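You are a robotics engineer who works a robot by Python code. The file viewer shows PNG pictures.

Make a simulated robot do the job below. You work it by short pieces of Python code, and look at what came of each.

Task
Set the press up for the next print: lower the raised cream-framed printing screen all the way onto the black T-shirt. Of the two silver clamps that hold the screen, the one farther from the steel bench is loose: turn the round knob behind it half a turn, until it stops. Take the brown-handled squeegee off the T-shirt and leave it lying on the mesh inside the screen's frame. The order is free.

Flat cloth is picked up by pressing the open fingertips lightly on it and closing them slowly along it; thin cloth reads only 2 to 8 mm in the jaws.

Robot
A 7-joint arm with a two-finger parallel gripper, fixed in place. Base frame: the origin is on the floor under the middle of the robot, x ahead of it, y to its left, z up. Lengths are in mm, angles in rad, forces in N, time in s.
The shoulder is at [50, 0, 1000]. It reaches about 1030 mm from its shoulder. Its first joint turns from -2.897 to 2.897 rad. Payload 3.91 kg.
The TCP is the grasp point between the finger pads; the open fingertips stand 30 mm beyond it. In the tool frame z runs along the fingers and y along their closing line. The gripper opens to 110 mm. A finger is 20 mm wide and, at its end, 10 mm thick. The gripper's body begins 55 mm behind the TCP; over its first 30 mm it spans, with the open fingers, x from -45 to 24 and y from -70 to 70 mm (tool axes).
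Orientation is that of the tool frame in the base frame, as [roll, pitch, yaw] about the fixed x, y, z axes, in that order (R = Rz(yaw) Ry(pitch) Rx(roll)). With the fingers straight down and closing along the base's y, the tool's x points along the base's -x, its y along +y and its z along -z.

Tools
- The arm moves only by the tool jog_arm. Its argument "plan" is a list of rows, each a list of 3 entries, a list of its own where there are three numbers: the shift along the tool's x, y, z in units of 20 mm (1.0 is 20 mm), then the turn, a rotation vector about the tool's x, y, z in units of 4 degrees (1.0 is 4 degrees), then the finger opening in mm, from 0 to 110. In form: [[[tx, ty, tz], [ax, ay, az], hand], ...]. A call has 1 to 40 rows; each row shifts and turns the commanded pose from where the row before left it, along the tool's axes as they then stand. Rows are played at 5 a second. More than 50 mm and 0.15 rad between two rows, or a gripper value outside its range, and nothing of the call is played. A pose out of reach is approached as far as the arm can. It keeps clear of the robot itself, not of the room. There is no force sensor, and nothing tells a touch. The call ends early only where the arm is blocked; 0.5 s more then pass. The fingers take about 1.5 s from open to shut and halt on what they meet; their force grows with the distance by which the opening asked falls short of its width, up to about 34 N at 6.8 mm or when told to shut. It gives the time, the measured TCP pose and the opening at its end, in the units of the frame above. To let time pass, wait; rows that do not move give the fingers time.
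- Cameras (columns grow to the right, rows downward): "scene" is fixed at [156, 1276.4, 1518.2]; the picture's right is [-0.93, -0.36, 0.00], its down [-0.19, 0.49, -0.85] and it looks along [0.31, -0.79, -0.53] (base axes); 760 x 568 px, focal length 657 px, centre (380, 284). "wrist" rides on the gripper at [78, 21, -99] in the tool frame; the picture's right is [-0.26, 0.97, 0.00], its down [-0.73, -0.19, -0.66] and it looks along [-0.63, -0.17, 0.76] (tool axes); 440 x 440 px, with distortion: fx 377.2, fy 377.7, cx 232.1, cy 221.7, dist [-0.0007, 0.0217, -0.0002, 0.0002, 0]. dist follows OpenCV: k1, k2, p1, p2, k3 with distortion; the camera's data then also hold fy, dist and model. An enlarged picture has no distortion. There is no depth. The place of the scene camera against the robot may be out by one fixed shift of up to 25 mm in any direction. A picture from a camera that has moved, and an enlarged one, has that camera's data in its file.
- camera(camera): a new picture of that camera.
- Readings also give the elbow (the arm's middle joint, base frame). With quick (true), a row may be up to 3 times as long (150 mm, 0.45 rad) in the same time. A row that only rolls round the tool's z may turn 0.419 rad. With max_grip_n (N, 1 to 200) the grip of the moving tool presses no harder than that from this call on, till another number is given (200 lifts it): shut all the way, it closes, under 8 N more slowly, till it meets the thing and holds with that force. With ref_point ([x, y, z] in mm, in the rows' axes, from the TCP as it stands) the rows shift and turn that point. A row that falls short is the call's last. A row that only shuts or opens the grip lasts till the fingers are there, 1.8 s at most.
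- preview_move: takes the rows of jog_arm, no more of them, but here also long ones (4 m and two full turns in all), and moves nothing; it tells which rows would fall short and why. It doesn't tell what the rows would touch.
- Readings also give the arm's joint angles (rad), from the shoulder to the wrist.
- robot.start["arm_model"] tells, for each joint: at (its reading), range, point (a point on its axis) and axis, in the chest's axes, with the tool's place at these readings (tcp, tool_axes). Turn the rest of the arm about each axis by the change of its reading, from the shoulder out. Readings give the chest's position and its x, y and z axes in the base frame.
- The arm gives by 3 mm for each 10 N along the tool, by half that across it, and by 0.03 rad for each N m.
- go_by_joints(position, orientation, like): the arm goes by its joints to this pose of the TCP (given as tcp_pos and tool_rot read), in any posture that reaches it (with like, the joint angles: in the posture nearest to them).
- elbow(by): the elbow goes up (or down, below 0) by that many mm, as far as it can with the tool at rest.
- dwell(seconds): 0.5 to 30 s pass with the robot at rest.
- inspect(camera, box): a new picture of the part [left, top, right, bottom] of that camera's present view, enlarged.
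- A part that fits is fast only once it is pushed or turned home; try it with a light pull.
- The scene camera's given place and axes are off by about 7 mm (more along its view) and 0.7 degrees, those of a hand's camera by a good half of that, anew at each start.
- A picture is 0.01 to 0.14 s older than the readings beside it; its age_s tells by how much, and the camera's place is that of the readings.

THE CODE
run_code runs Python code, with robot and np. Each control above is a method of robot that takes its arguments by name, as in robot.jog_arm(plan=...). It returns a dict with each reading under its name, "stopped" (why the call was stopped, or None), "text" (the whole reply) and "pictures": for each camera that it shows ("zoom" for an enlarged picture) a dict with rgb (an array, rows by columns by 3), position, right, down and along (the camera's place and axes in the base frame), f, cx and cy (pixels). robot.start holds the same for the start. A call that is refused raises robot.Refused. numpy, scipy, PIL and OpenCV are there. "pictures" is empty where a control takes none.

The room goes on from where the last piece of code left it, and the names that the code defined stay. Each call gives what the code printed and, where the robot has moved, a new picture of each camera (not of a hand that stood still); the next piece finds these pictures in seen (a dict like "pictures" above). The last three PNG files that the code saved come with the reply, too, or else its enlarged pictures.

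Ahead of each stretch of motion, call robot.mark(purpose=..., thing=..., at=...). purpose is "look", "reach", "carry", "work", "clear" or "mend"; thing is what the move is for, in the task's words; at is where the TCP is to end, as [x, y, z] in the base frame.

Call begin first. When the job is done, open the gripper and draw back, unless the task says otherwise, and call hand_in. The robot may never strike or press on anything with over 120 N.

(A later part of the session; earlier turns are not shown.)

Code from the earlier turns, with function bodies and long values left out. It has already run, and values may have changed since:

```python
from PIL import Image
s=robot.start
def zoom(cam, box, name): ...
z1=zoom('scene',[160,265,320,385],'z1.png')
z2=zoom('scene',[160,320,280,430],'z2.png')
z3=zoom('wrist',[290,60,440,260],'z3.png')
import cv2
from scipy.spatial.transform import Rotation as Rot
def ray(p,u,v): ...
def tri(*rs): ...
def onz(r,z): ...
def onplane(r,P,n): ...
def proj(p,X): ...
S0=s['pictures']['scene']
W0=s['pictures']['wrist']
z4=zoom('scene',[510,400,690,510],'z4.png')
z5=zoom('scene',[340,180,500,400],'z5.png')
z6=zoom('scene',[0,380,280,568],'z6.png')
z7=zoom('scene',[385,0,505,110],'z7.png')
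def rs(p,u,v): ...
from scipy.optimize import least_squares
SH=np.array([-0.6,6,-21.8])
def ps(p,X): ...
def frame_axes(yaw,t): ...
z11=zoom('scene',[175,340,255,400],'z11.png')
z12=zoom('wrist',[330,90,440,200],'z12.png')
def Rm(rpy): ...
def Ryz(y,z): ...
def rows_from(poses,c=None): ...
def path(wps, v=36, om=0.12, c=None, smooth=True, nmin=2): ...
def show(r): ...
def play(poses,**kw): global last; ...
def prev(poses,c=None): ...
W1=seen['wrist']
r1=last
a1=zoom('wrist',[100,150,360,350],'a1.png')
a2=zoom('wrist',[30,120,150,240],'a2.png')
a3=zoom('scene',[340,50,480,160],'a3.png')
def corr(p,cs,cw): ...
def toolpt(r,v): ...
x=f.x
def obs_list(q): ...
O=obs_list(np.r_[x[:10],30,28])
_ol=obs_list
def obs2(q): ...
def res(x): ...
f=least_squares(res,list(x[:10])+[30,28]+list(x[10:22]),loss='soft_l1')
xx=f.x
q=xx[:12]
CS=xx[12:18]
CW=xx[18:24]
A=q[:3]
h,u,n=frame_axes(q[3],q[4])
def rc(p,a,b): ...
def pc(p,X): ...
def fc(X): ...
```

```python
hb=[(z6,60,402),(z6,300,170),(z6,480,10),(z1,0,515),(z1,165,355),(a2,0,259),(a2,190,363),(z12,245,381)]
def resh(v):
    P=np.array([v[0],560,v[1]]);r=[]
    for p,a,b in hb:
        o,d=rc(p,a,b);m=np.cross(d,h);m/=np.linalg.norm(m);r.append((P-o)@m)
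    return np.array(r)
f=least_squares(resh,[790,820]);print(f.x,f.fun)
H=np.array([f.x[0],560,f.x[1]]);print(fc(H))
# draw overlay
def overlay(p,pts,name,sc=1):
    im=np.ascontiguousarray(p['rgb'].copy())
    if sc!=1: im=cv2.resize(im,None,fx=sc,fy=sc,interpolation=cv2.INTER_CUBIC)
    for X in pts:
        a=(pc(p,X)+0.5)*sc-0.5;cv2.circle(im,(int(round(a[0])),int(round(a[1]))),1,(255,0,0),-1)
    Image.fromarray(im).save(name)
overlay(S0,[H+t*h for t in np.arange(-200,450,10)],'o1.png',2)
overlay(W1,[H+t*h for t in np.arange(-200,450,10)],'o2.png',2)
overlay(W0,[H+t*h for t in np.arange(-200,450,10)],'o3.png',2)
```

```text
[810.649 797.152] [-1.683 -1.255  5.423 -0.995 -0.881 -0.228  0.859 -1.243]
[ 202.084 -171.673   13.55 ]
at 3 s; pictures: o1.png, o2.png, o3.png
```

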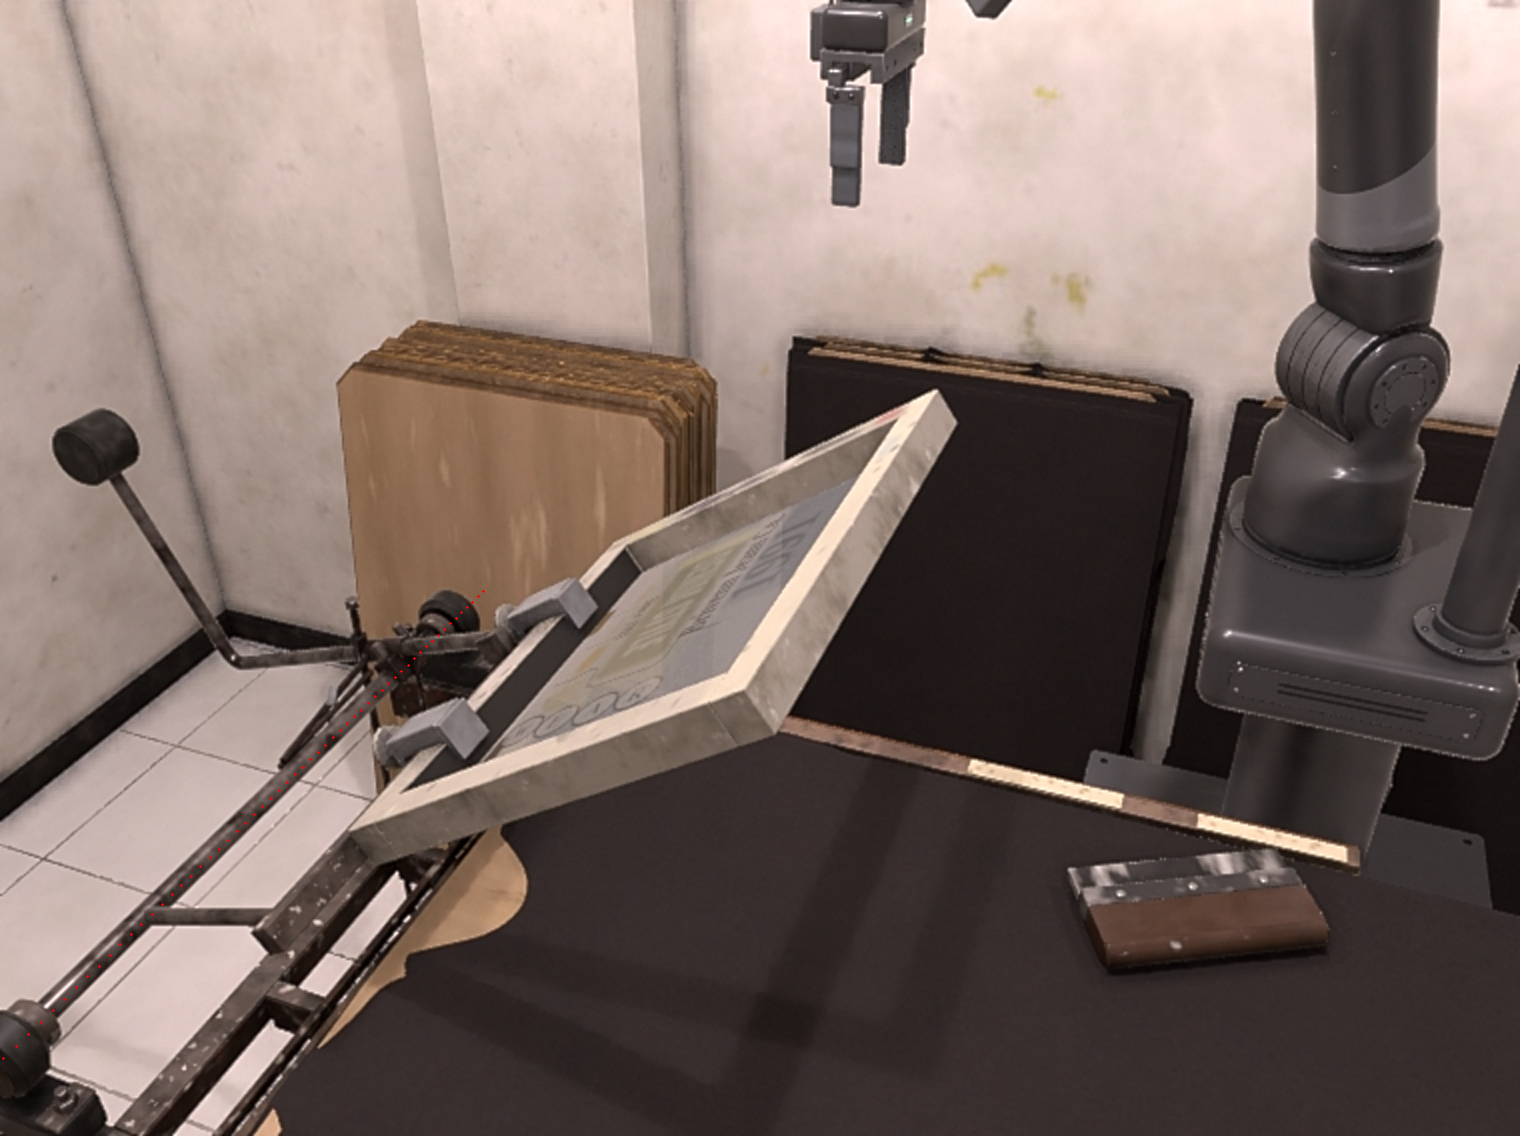

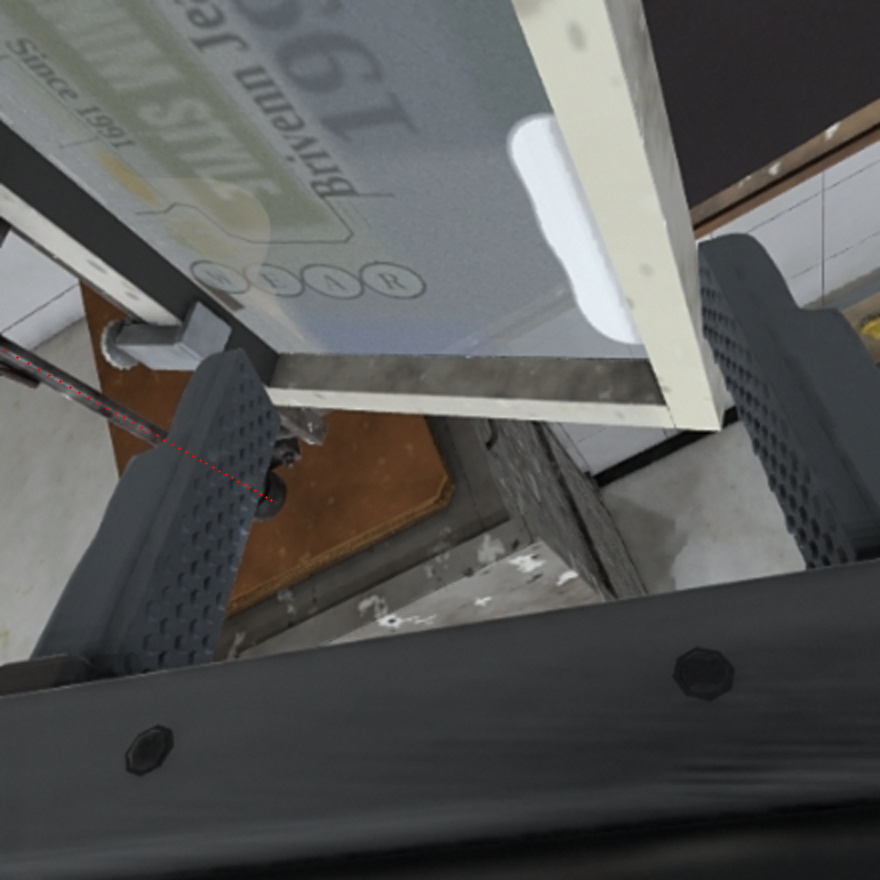

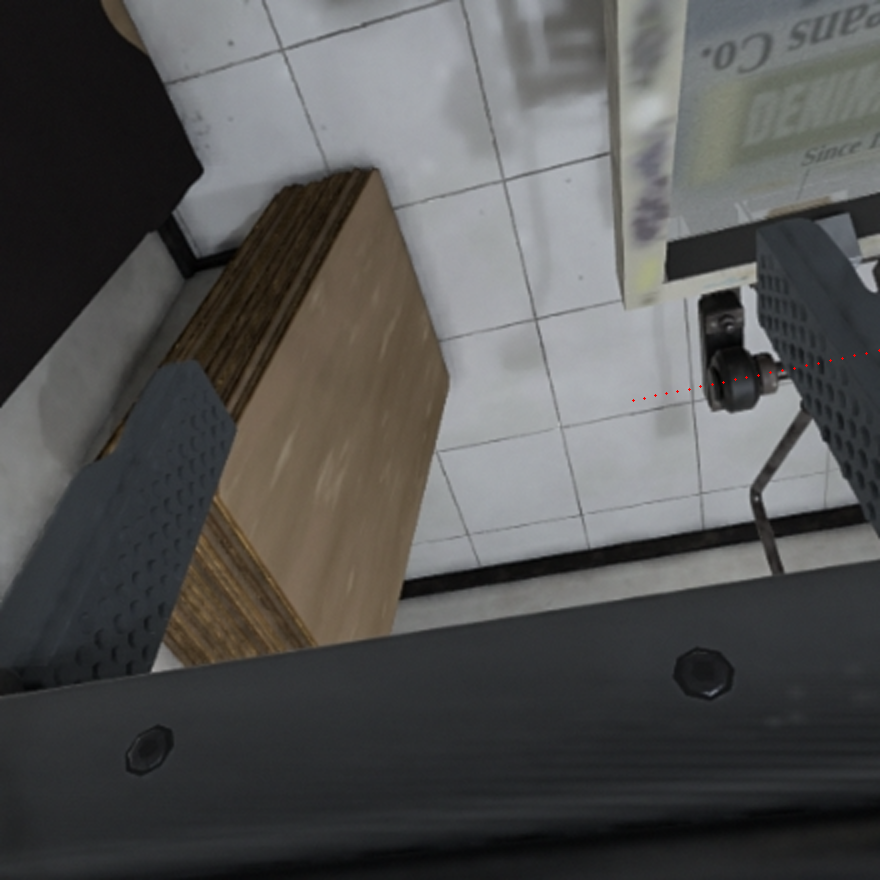

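```python
print(tri(rc(z1,307,212),rc(z3,228,286)))
print('bolt +y',tri(rc(z6,88,508),rc(a2,419,408)))
b1=zoom('wrist',[115,195,185,265],'b1.png')
b2=zoom('scene',[0,480,90,568],'b2.png')
b3=zoom('scene',[165,285,255,365],'b3.png')
```

```text
(array([791.417, 444.757, 821.756]), [0.5, 0.5])
bolt +y (array([750.576, 948.145, 803.392]), [0.4, 0.4])
b1.png (440, 440, 3) {'position': array([ 416.9,  346.2, 1275.7]), 'right': array([-0.867,  0.4  ,  0.298]), 'down': array([0.458, 0.4  , 0.794]), 'along': array([ 0.199,  0.825, -0.529]), 'f': 2369.1, 'cx': 735.5, 'cy': 167.8, 'age_s': 0.113}
b2.png (568, 760, 3) {'position': array([ 156. , 1276.4, 1518.2]), 'right': array([-0.931, -0.364,  0.   ]), 'down': array([-0.192,  0.489, -0.851]), 'along': array([ 0.31 , -0.792, -0.526]), 'f': 4240.1, 'cx': 2452.7, 'cy': -1265.1, 'age_s': 0.096}
b3.png (568, 760, 3) {'position': array([ 156. , 1276.4, 1518.2]), 'right': array([-0.931, -0.364,  0.   ]), 'down': array([-0.192,  0.489, -0.851]), 'along': array([ 0.31 , -0.792, -0.526]), 'f': 4664.1, 'cx': 1587.0, 'cy': -7.1, 'age_s': 0.096}
at 3 s; pictures: b1.png, b2.png, b3.png
```

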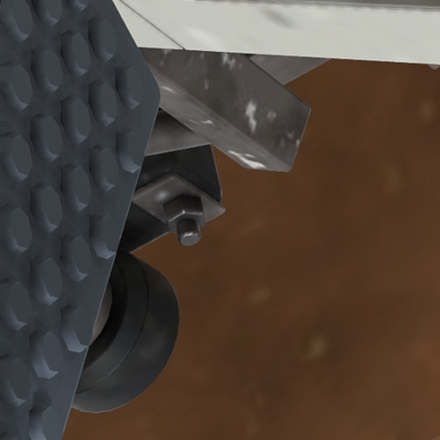

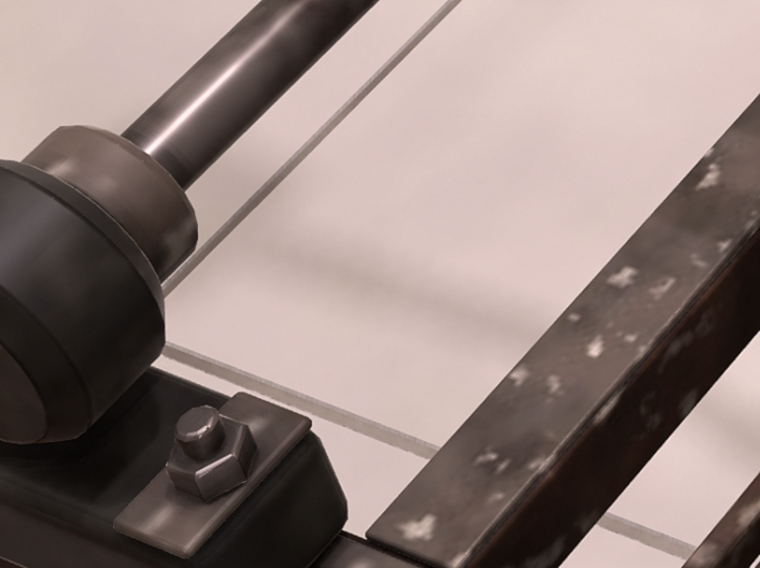

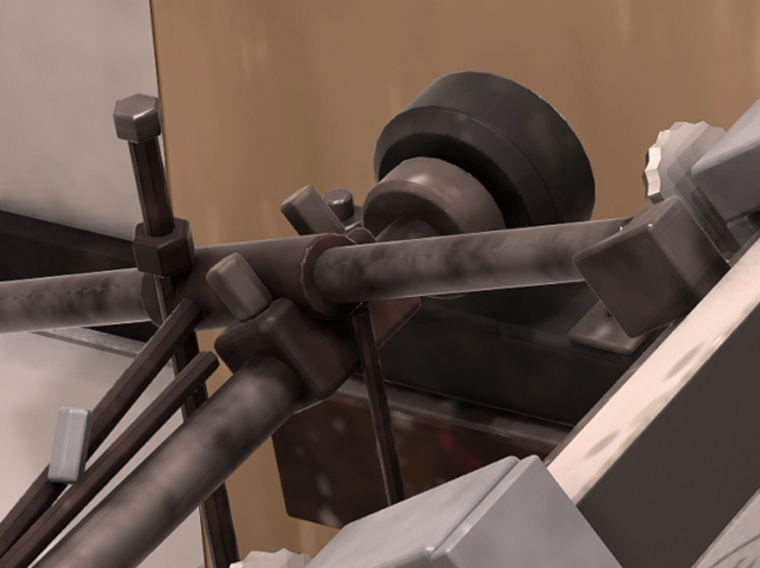

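```python
print(tri(rc(b1,105,328),rc(b2,30,300)))
H=np.array([791,560,821.])
G=A+(q[6]-q[8]/2)*u+185*h+11*n
Rg=Ryz(u,-n)
print(G)
robot.mark(purpose='reach',thing='cream-framed printing screen',at=[float(a) for a in G])
r=play(path([(G+85*n-10*h,Rg,66),(G+45*n,Rg,62)]))
```

```text
(array([787.603, 948.275, 823.981]), [1.1, 1.1])
[ 388.457  544.054 1081.943]
{'time': 6.0, 'tcp_pos': [413.5, 544.0, 1117.8], 'tool_rot': [2.541, -0.003, -1.577], 'width': 62.1, 'joint angles': [-0.712, 0.796, 0.321, 0.846, 0.276, 1.866, -0.55], 'elbow': [287.9, 226.4, 1266.2], 'stopped': None}
 err [-0.31   0.015 -1.321] [-0.171  0.121 -0.201]
at 6 s; pictures: scene, wrist
```

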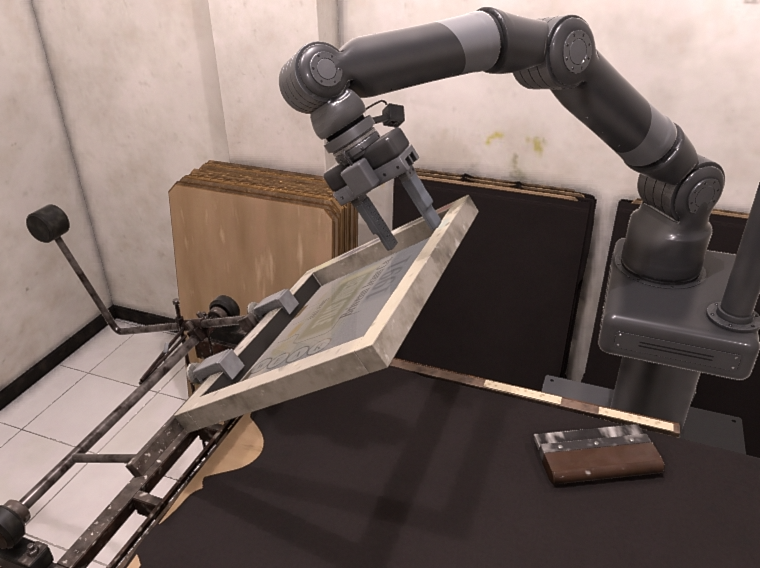

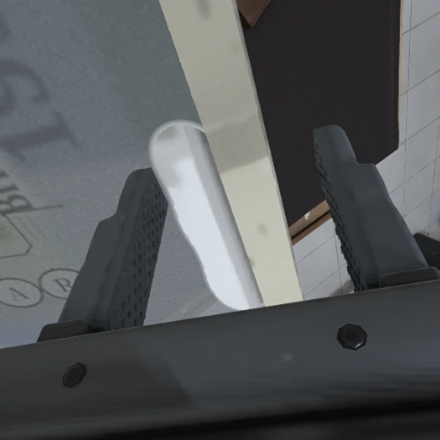

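```python
W2=seen['wrist'];S2=seen['scene'];r2=last
M=A-q[10]*n
for p,uv in ((W2,(180,121)),(W2,(150,148)),(W2,(240,309)),(W2,(205,275)),(W1,(265,58)),(W1,(255,73)),(W1,(310,171))):
    print(fc(onplane(rc(p,*uv),M,n)))
F=lambda a,b,c:A+a*h+b*u+c*n
pts=[F(t,q[6],0) for t in np.arange(130,402,6)]+[F(t,q[6]-q[8],0) for t in np.arange(130,402,6)]
overlay(W2,pts,'o1.png',2)
```

```text
[184.375 307.887 -29.665]
[194.993 286.673 -29.665]
[348.411 298.219 -29.665]
[302.158 283.77  -29.665]
[185.596 301.655 -29.665]
[199.3   288.048 -29.665]
[354.532 297.883 -29.665]
at 6 s; pictures: o1.png
```

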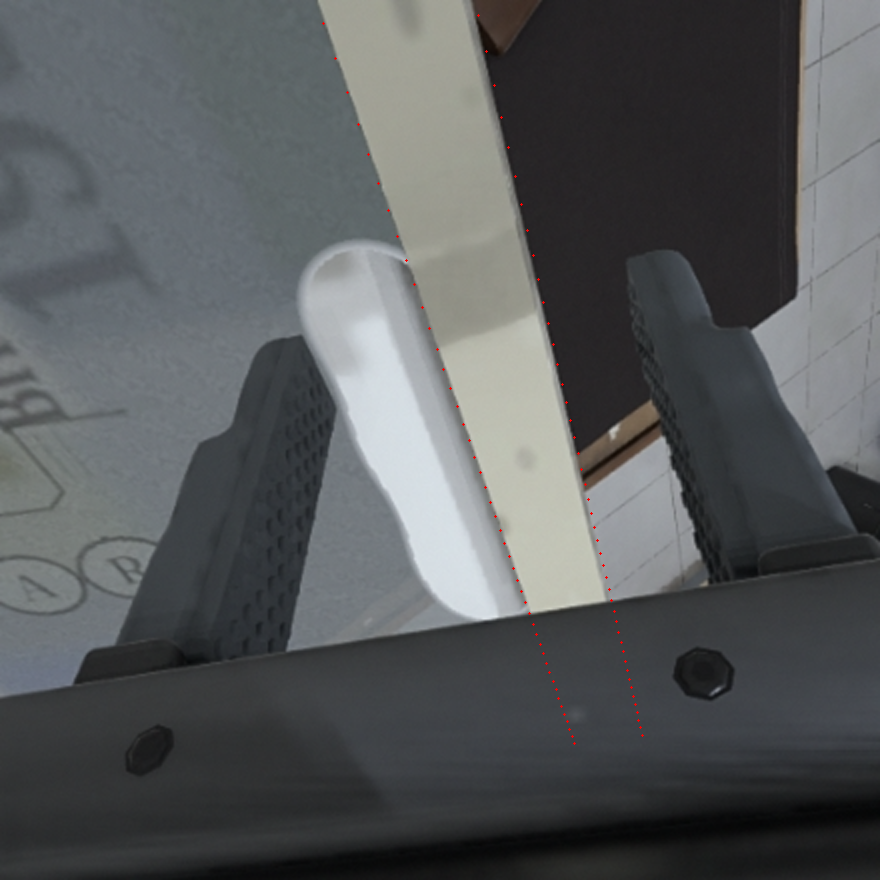

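```python
G=A+(q[6]-q[8]/2)*u+165*h+11*n
robot.mark(purpose='reach',thing='cream-framed printing screen',at=[float(a) for a in G])
pp=path([(G,Rg,52)],v=18)
pp+=[(G,Rg,0)]
r=play(pp,max_grip_n=30)
```

```text
{'time': 8.8, 'tcp_pos': [388.1, 524.1, 1082.3], 'tool_rot': [2.544, 0.002, -1.573], 'width': 25.7, 'joint angles': [-0.679, 0.696, 0.328, 1.121, 0.278, 1.7, -0.611], 'elbow': [272.8, 197.0, 1296.2], 'stopped': None}
 err [-0.303  0.046  0.357] [ 0.114 -0.052  0.028]
at 9 s; pictures: scene, wrist
```

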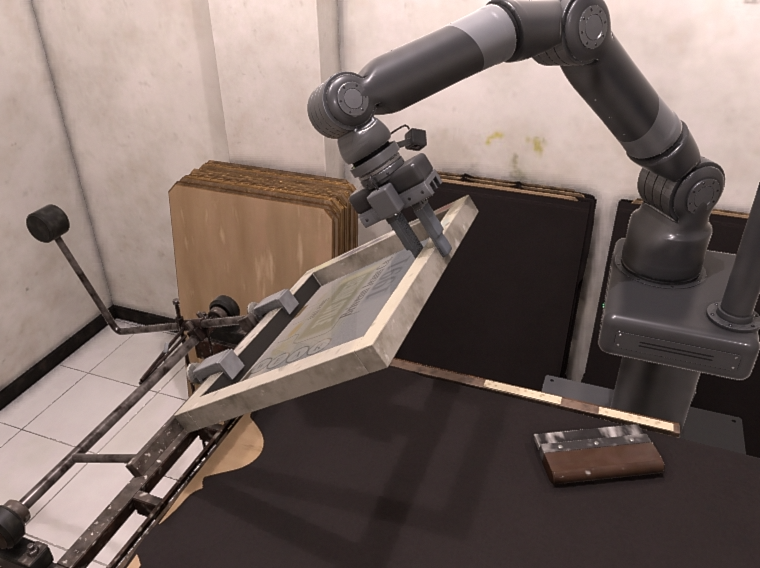

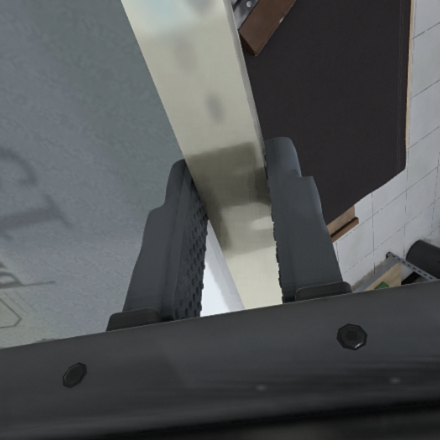

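```python
W3=seen['wrist'];S3=seen['scene'];r3=last
c1=zoom('wrist',[200,0,340,140],'c1.png')
t0=q[4]
def arc(t):
    Q=Rot.from_rotvec(h*(t-t0)).as_matrix()
    return H+Q@(G-H),Q@Rg
def ease(a,b,N):
    wt=np.ones(N);wt[0]=0.4;wt[-1]=0.4
    if N>5: wt[1]=0.8;wt[-2]=0.8
    return a+(b-a)*np.cumsum(wt)/wt.sum()
print(arc(0))
robot.mark(purpose='work',thing='cream-framed printing screen',at=[float(a) for a in arc(0)[0]])
r=play([(*arc(t),0) for t in ease(t0,np.radians(17),9)])
```

```text
c1.png (440, 440, 3) {'position': array([ 424.8,  445.8, 1174.7]), 'right': array([-0.799,  0.257,  0.543]), 'down': array([0.53 , 0.729, 0.434]), 'along': array([-0.284,  0.635, -0.719]), 'f': 1185.9, 'cx': 100.9, 'cy': 695.2, 'age_s': 0.104}
(array([311.349, 524.261, 809.817]), array([[-0.003, -1.   , -0.   ],
       [-1.   ,  0.003,  0.   ],
       [-0.   ,  0.   , -1.   ]]))
{'time': 11.0, 'tcp_pos': [330.1, 525.5, 949.8], 'tool_rot': [2.85, 0.006, -1.572], 'width': 25.7, 'joint angles': [-0.819, 0.597, 0.255, 1.553, 0.124, 1.154, -0.588], 'elbow': [227.8, 201.2, 1326.2], 'stopped': None}
 err [ 1.067  1.286 -0.713] [ 0.343 -0.294  0.085]
at 11 s; pictures: scene, wrist, c1.png
```

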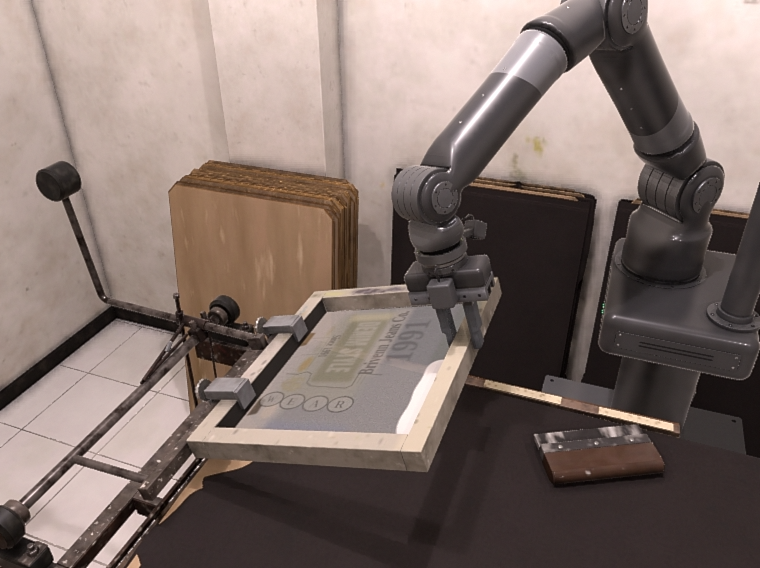

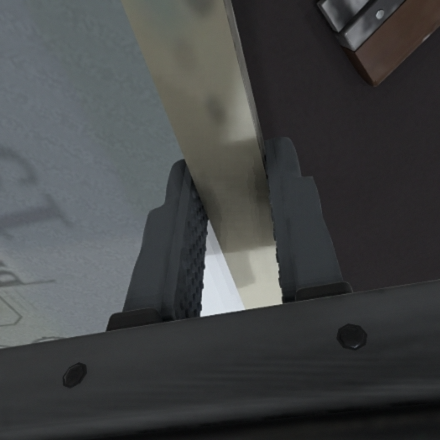

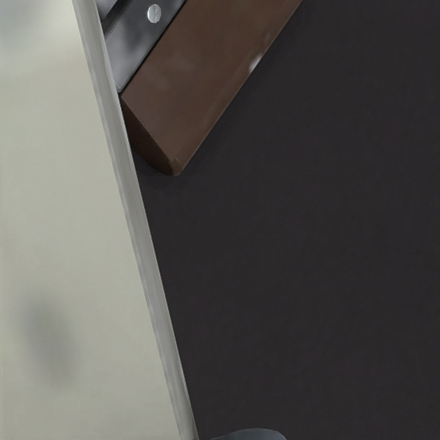

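```python
W4=seen['wrist'];S4=seen['scene'];r4=last
c2=zoom('wrist',[300,0,440,140],'c2.png')
c3=zoom('scene',[525,415,605,495],'c3.png')
c4=zoom('scene',[180,270,510,480],'c4.png')
print('rivet',tri(rc(z4,213,248),rc(c1,154,13),rc(W4,379.5,14)))
```

```text
c2.png (440, 440, 3) {'position': array([ 336.9,  446. , 1048.8]), 'right': array([-0.924,  0.259,  0.281]), 'down': array([0.379, 0.725, 0.575]), 'along': array([-0.055,  0.638, -0.768]), 'f': 1188.8, 'cx': -213.5, 'cy': 696.0, 'age_s': 0.096}
c3.png (568, 760, 3) {'position': array([ 156. , 1276.4, 1518.2]), 'right': array([-0.931, -0.364,  0.   ]), 'down': array([-0.192,  0.489, -0.851]), 'along': array([ 0.31 , -0.792, -0.526]), 'f': 4664.1, 'cx': -933.5, 'cy': -930.1, 'age_s': 0.113}
c4.png (568, 760, 3) {'position': array([ 156. , 1276.4, 1518.2]), 'right': array([-0.931, -0.364,  0.   ]), 'down': array([-0.192,  0.489, -0.851]), 'along': array([ 0.31 , -0.792, -0.526]), 'f': 1512.9, 'cx': 460.6, 'cy': 74.4, 'age_s': 0.113}
rivet (array([168.648, 536.832, 785.936]), [1.3, 0.8, 1.4])
at 11 s; pictures: c2.png, c3.png, c4.png
```

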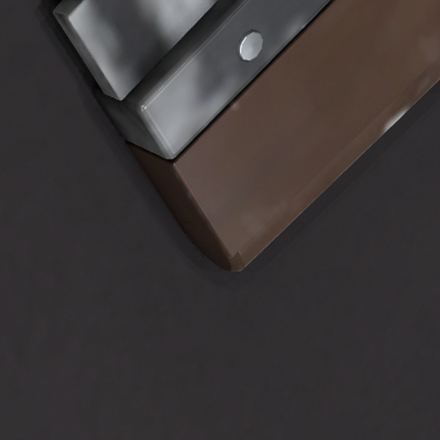

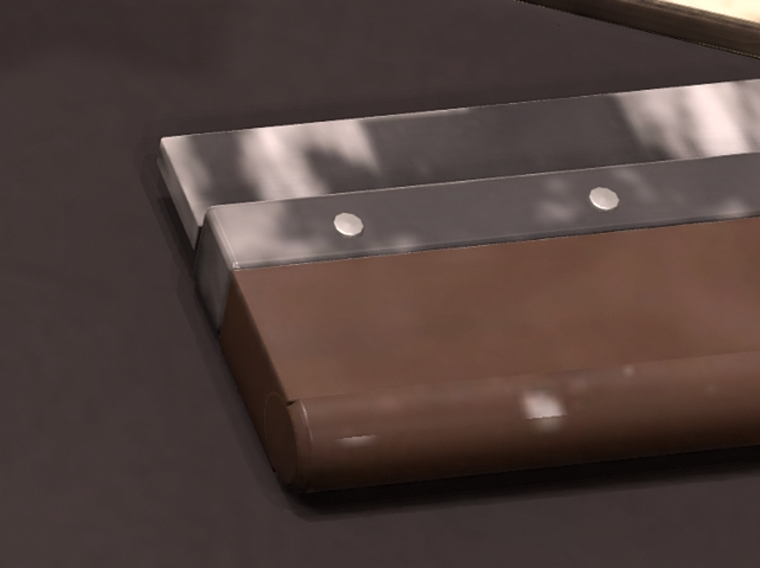

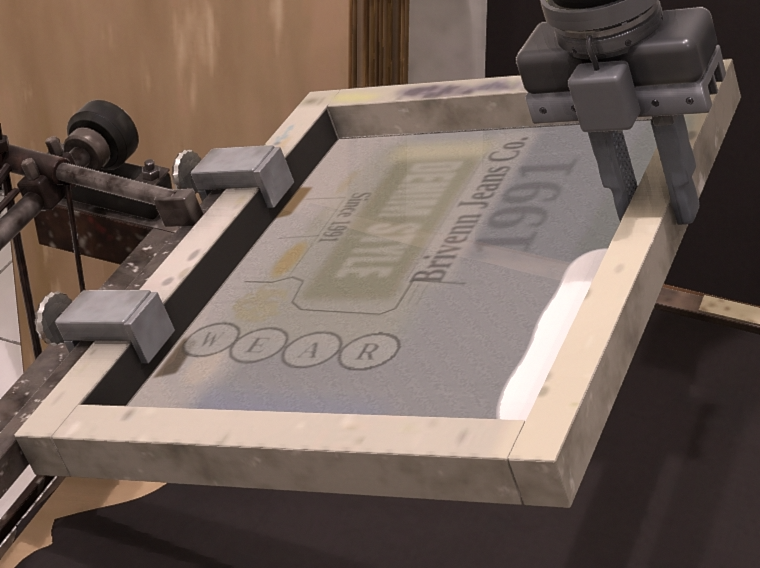

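```python
for nm,rr in [('rivet',(rc(c3,348,224),rc(c2,251,46))),('band/handle top',(rc(c3,235,269),rc(c2,172,160))),('band/handle bottom',(rc(c3,219,333),rc(c2,128,141))),('band front top',(rc(c3,209,208),rc(c2,143,106))),('blade tip top',(rc(c3,162,138),rc(c2,69,15))),('handle top rear',(rc(c3,289,402),rc(c2,231,255)))]:
    print(nm,tri(*rr))
r=play([(*arc(t),0) for t in ease(np.radians(17),np.radians(0.6),10)])
```

```text
rivet (array([168.47 , 536.496, 785.689]), [1.1, 1.1])
band/handle top (array([188.376, 555.429, 784.048]), [1.0, 1.0])
band/handle bottom (array([189.172, 554.919, 764.633]), [0.9, 0.9])
band front top (array([195.723, 540.797, 784.859]), [0.6, 0.6])
blade tip top (array([208.664, 518.344, 779.303]), [0.7, 0.7])
handle top rear (array([172.637, 585.286, 782.188]), [0.8, 0.8])
{'time': 13.6, 'tcp_pos': [311.5, 525.6, 815.2], 'tool_rot': [3.134, 0.005, -1.571], 'width': 25.7, 'joint angles': [-1.014, 0.693, 0.12, 1.747, -0.105, 0.71, -0.382], 'elbow': [204.2, 256.5, 1299.7], 'stopped': None}
 err [0.242 1.338 0.361] [ 0.286 -0.165  0.142]
at 14 s; pictures: scene, wrist
```

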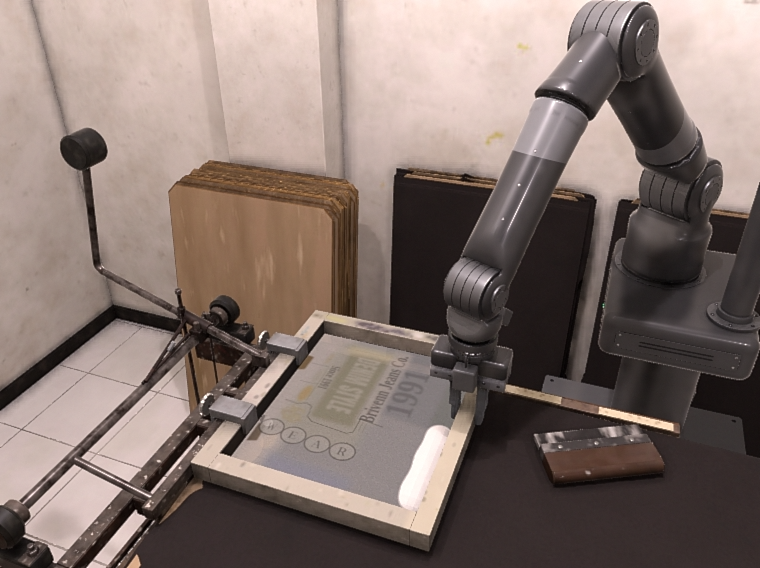

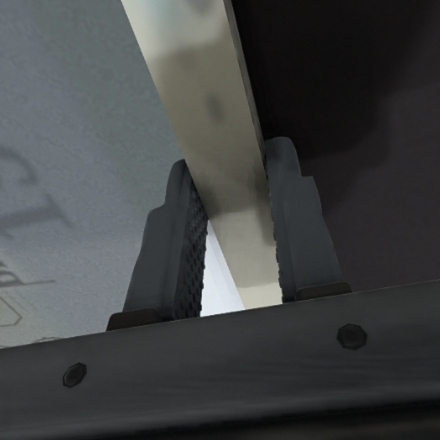

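```python
r=play([(*arc(t),0) for t in np.radians([0.2,-0.2,-0.6,-0.9])])
d1=zoom('scene',[330,440,490,560],'d1.png')
```

```text
{'time': 14.6, 'tcp_pos': [311.1, 526.5, 811.3], 'tool_rot': [-3.141, 0.003, -1.57], 'width': 25.7, 'joint angles': [-1.023, 0.698, 0.115, 1.749, -0.115, 0.698, -0.372], 'elbow': [202.0, 256.8, 1298.6], 'stopped': None}
 err [-0.483  2.239  9.014] [0.173 0.866 0.201]
d1.png (568, 760, 3) {'position': array([ 156. , 1276.4, 1518.2]), 'right': array([-0.931, -0.364,  0.   ]), 'down': array([-0.192,  0.489, -0.851]), 'along': array([ 0.31 , -0.792, -0.526]), 'f': 3109.4, 'cx': 238.0, 'cy': -738.4, 'age_s': 0.101}
at 15 s; pictures: scene, wrist, d1.png
```

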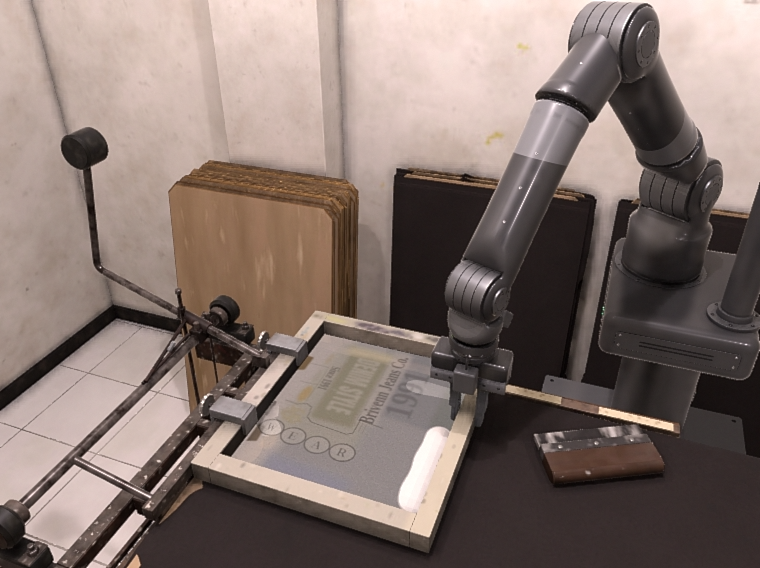

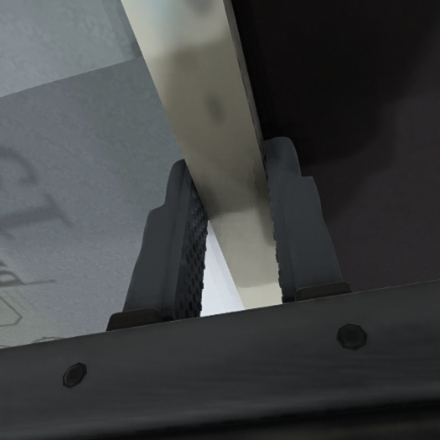

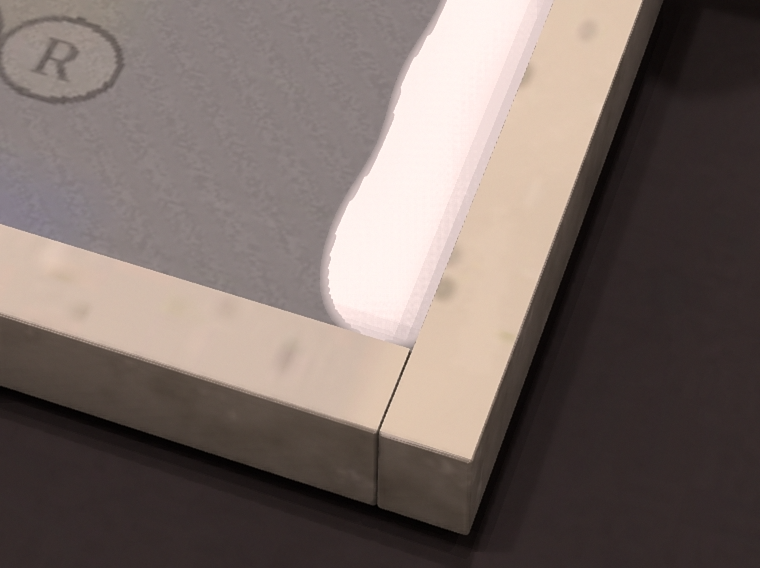

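```python
for nm,uv,z in [('blade +x',(102,198),779.3),('blade -x',(541,154),779.3),('band +x',(147,275),784),('band -x',(598,230),784),('rear +x',(179,355),783),('rear -x',(642,305),783),('riv1',(213,248),785.7),('riv2',(365,233),785.7),('riv3',(515,218),785.7),('rail',(0,43),764.5),('rail',(400,135),764.5),('rail',(714,209),764.5)]:
    print(nm,onz(rc(z4,*uv),z))
e1=zoom('scene',[235,315,315,375],'e1.png')
e2=zoom('scene',[185,380,265,440],'e2.png')
e3=zoom('scene',[160,280,340,415],'e3.png')
```

```text
blade +x [208.156 518.32  779.3  ]
blade -x [ 62.311 439.982 779.3  ]
band +x [187.156 554.497 784.   ]
band -x [ 42.62  477.711 784.   ]
rear +x [171.566 585.742 783.   ]
rear -x [ 27.441 508.054 783.   ]
riv1 [167.632 535.506 785.7  ]
riv2 [118.941 509.663 785.7  ]
riv3 [ 70.337 483.764 785.7  ]
rail [260.528 433.017 764.5  ]
rail [110.038 430.94  764.5  ]
rail [  0.217 430.374 764.5  ]
e1.png (568, 760, 3) {'position': array([ 156. , 1276.4, 1518.2]), 'right': array([-0.931, -0.364,  0.   ]), 'down': array([-0.192,  0.489, -0.851]), 'along': array([ 0.31 , -0.792, -0.526]), 'f': 6218.8, 'cx': 1374.0, 'cy': -293.5, 'age_s': 0.101}
e2.png (568, 760, 3) {'position': array([ 156. , 1276.4, 1518.2]), 'right': array([-0.931, -0.364,  0.   ]), 'down': array([-0.192,  0.489, -0.851]), 'along': array([ 0.31 , -0.792, -0.526]), 'f': 6218.8, 'cx': 1847.3, 'cy': -908.8, 'age_s': 0.101}
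e3.png (568, 760, 3) {'position': array([ 156. , 1276.4, 1518.2]), 'right': array([-0.931, -0.364,  0.   ]), 'down': array([-0.192,  0.489, -0.851]), 'along': array([ 0.31 , -0.792, -0.526]), 'f': 2763.9, 'cx': 927.0, 'cy': 16.8, 'age_s': 0.101}
at 15 s; pictures: e1.png, e2.png, e3.png
```

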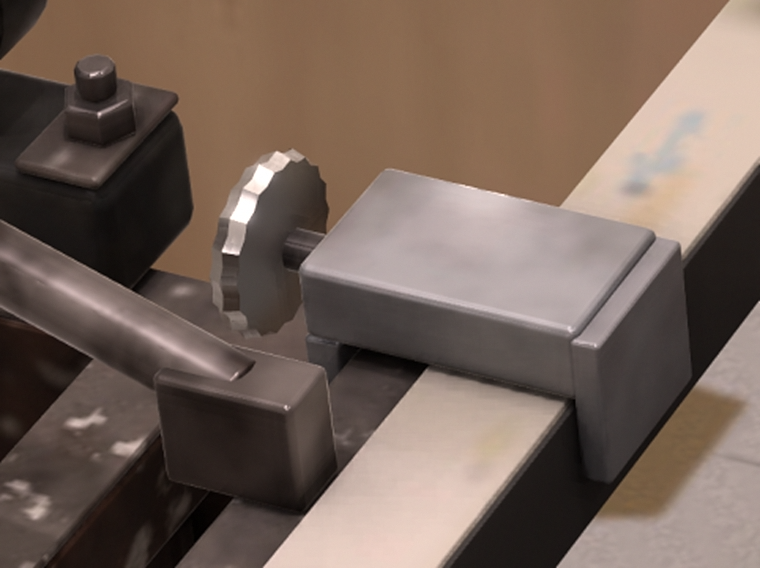

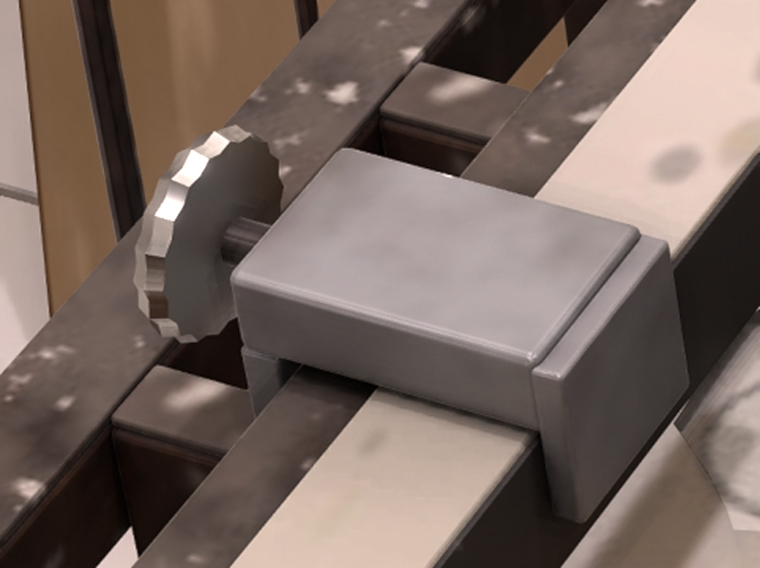

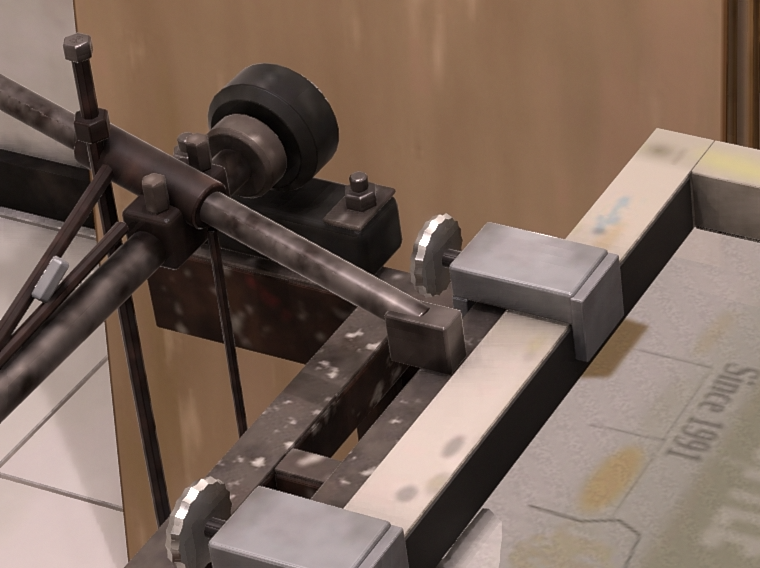

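```python
wv=np.array([-0.471,0.882,0]);lv=np.array([0.882,0.471,0])
Rs=Ryz(wv,[0,0,-1]);SQ=np.array([115,517.4,797.5])
p0=np.array([311.3,524.3,811.]);R0=arc(0)[1]
robot.mark(purpose='clear',thing='cream-framed printing screen',at=[305,524,865])
r=play([(np.array([311.3,524.3,809.]),R0,54),(np.array([311.3,524.3,809.]),R0,54),(p0,R0,54),(p0+[0,0,6],R0,54)])
robot.mark(purpose='reach',thing='brown-handled squeegee',at=[float(a) for a in SQ])
r=play(path([(np.array([308,524,868.]),R0,60),(np.array([170,519,885.]),Ryz([-0.64,0.77,0],[0,0,-1]),108),(SQ+[0,0,62],Rs,110)]))
```

```text
{'time': 15.7, 'tcp_pos': [312.6, 523.9, 818.7], 'tool_rot': [3.142, 0.004, -1.578], 'width': 53.8, 'joint angles': [-1.021, 0.684, 0.115, 1.752, -0.112, 0.707, -0.367], 'elbow': [200.7, 255.2, 1300.3], 'stopped': None}
 err [ 1.3 -0.4  1.7] [ 0.229 -0.024 -0.258]
{'time': 18.6, 'tcp_pos': [115.5, 518.6, 860.0], 'tool_rot': [3.14, 0.003, -2.651], 'width': 108.7, 'joint angles': [-1.525, 0.506, -0.101, 1.948, 0.073, 0.691, 0.89], 'elbow': [64.4, 236.7, 1350.2], 'stopped': None}
 err [0.5 1.2 0.5] [ 0.161 -0.109  0.006]
at 19 s; pictures: scene, wrist
```

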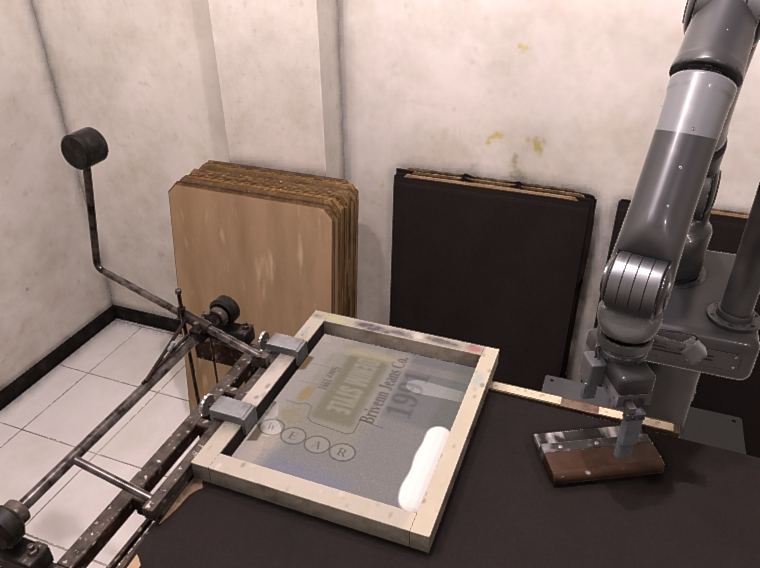

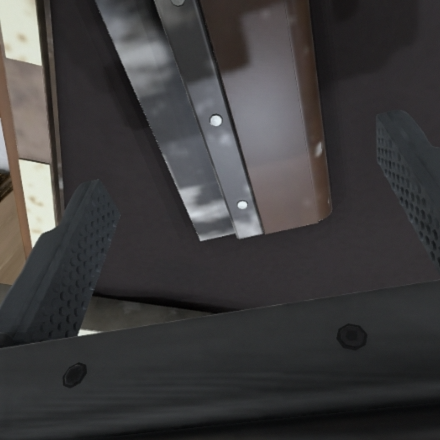

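```python
W5=seen['wrist'];S5=seen['scene'];r5=last
def sqc(X): return np.array([(X-SQ)@lv,(X-SQ)@wv,X[2]])
print('rivet',tri(rc(W5,242,205),rc(c2,251,46),rc(c3,348,224)))
print('rivet2',tri(rc(W5,216,120),rc(z4,365,233)))
for nm,uv,z in [('blade',(200,240),779.3),('blade',(96,0),779.3),('rear',(332,205),775),('rear',(310,0),775),('riv',(216,120),785.7)]:
    print(nm,sqc(onz(rc(W5,*uv),z)))
f1=zoom('scene',[520,380,690,500],'f1.png')
```

```text
rivet (array([168.077, 536.211, 784.97 ]), [0.6, 1.3, 1.1])
rivet2 (array([118.772, 510.434, 786.232]), [0.3, 0.3])
blade [ 80.315 -42.607 779.3  ]
blade [-60.015 -41.482 779.3  ]
rear [ 76.814  43.173 775.   ]
rear [-36.546  43.921 775.   ]
riv [  0.108  -7.805 785.7  ]
f1.png (568, 760, 3) {'position': array([ 156. , 1276.4, 1518.2]), 'right': array([-0.931, -0.364,  0.   ]), 'down': array([-0.192,  0.489, -0.851]), 'along': array([ 0.31 , -0.792, -0.526]), 'f': 2936.8, 'cx': -625.9, 'cy': -413.4, 'age_s': 0.104}
at 19 s; pictures: f1.png
```

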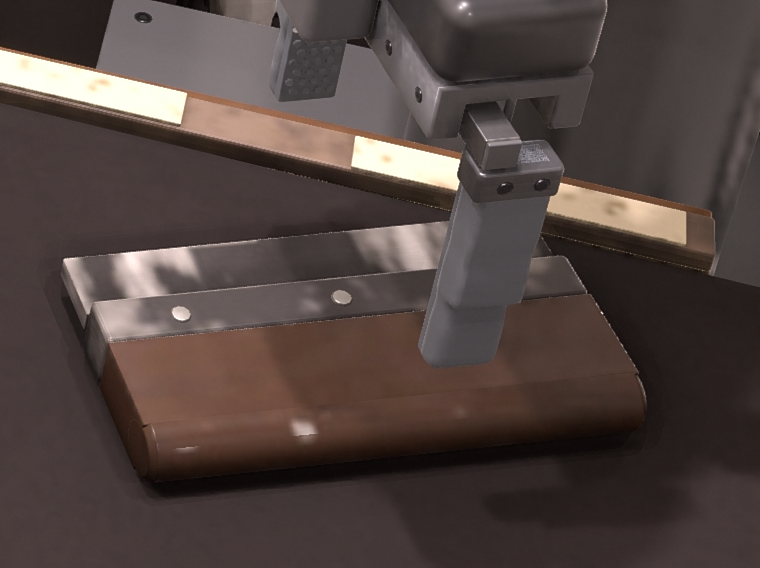

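```python
SQ=np.array([114.6,517.6,796.8])
pp=path([(SQ,Rs,106)],v=20)+[(SQ,Rs,0)]
r=play(pp,max_grip_n=25)
```

```text
{'time': 21.9, 'tcp_pos': [116.8, 519.4, 797.9], 'tool_rot': [-3.14, 0.001, -2.651], 'width': 87.5, 'joint angles': [-1.525, 0.621, -0.099, 1.957, 0.103, 0.571, 0.867], 'elbow': [70.0, 276.9, 1319.7], 'stopped': None}
 err [2.2 1.8 1.1] [-0.053 -0.094  0.006]
at 22 s; pictures: scene, wrist
```

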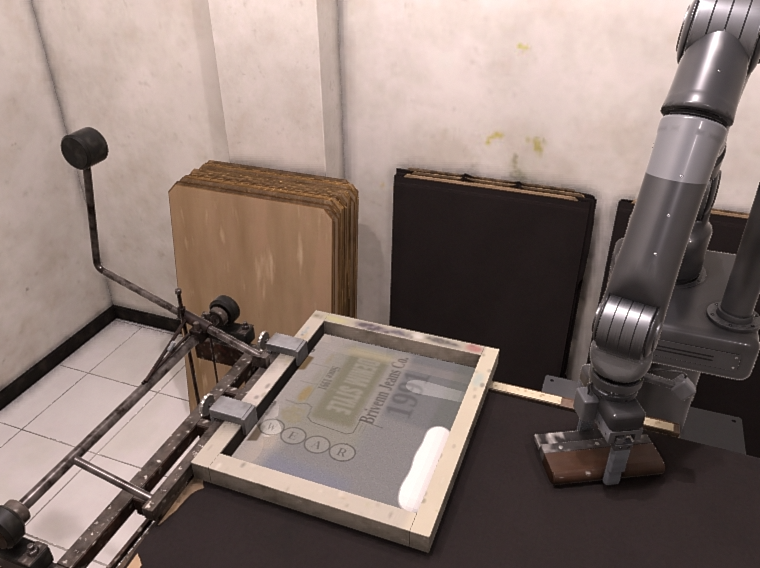

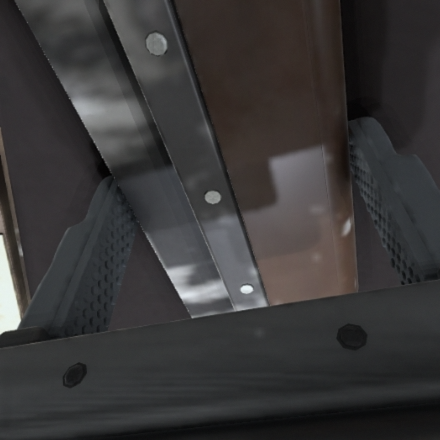

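```python
W6=seen['wrist']
Rp=Ryz([0,1,0],[0,0,-1]);PL=np.array([478,525,803.5])
robot.mark(purpose='carry',thing='brown-handled squeegee',at=[float(a) for a in PL])
pp=path([(SQ+[4,0,68],Rs,0),(np.array([300,522,880.]),Ryz([-0.22,0.97,0],[0,0,-1]),0),(PL+[-8,0,66],Rp,0),(PL+[0,0,14],Rp,0)],v=32)
for a in pp: print(a[0])
r=play(pp)
```

```text
[115.445 517.6   811.162]
[118.265 517.624 842.158]
[132.466 517.942 862.048]
[160.622 518.619 868.321]
[192.472 519.392 870.99 ]
[224.322 520.164 873.659]
[256.172 520.937 876.328]
[288.028 521.687 878.5  ]
[319.908 522.343 878.587]
[351.811 522.914 876.8  ]
[383.716 523.477 874.829]
[415.622 524.04  872.859]
[446.768 524.588 870.057]
[467.903 524.926 856.287]
[476.299 525.    828.56 ]
[478.  525.  817.5]
{'time': 25.5, 'tcp_pos': [478.2, 525.6, 819.3], 'tool_rot': [3.14, 0.001, 3.141], 'width': 87.5, 'joint angles': [-1.038, 0.866, -0.243, 1.401, 0.234, 0.899, 0.733], 'elbow': [235.0, 295.1, 1243.3], 'stopped': None}
 err [0.2 0.6 1.8] [ 0.091 -0.057 -0.034]
at 25 s; pictures: scene, wrist
```

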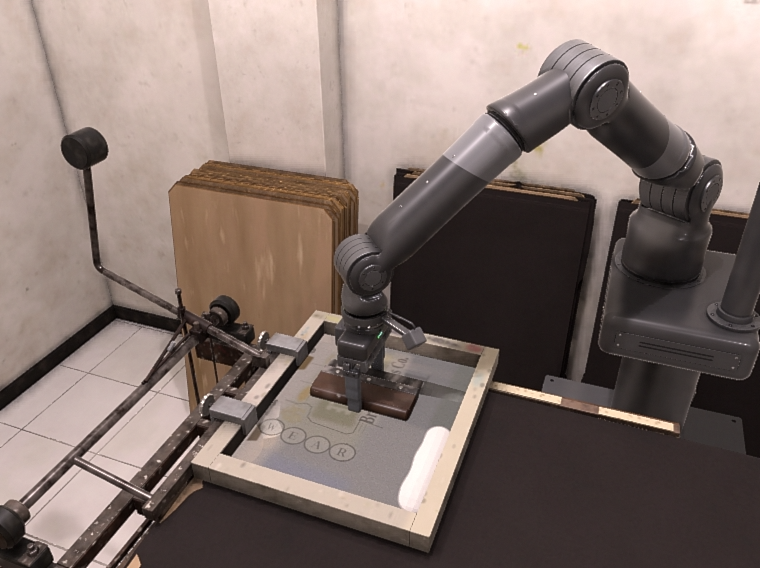

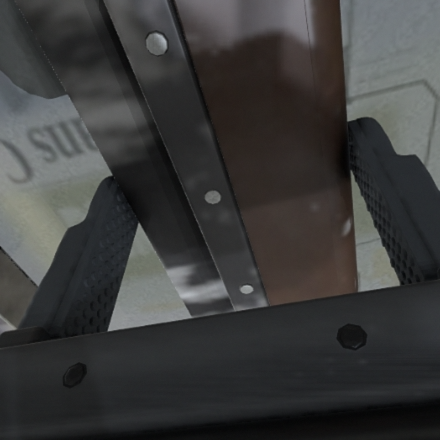

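```python
r=play([(np.array([478,525,z]),Rp,0) for z in (812,806,802.5,800.5)])
g1=zoom('scene',[295,345,435,445],'g1.png')
```

```text
{'time': 26.6, 'tcp_pos': [479.5, 524.9, 806.7], 'tool_rot': [3.128, 0.003, 3.141], 'width': 87.6, 'joint angles': [-1.028, 0.881, -0.23, 1.408, 0.243, 0.867, 0.723], 'elbow': [237.0, 296.0, 1236.3], 'stopped': None}
 err [ 1.5 -0.1  6.2] [ 0.779 -0.172 -0.033]
g1.png (568, 760, 3) {'position': array([ 156. , 1276.4, 1518.2]), 'right': array([-0.931, -0.364,  0.   ]), 'down': array([-0.192,  0.489, -0.851]), 'along': array([ 0.31 , -0.792, -0.526]), 'f': 3566.1, 'cx': 461.4, 'cy': -318.6, 'age_s': 0.093}
at 27 s; pictures: scene, wrist, g1.png
```

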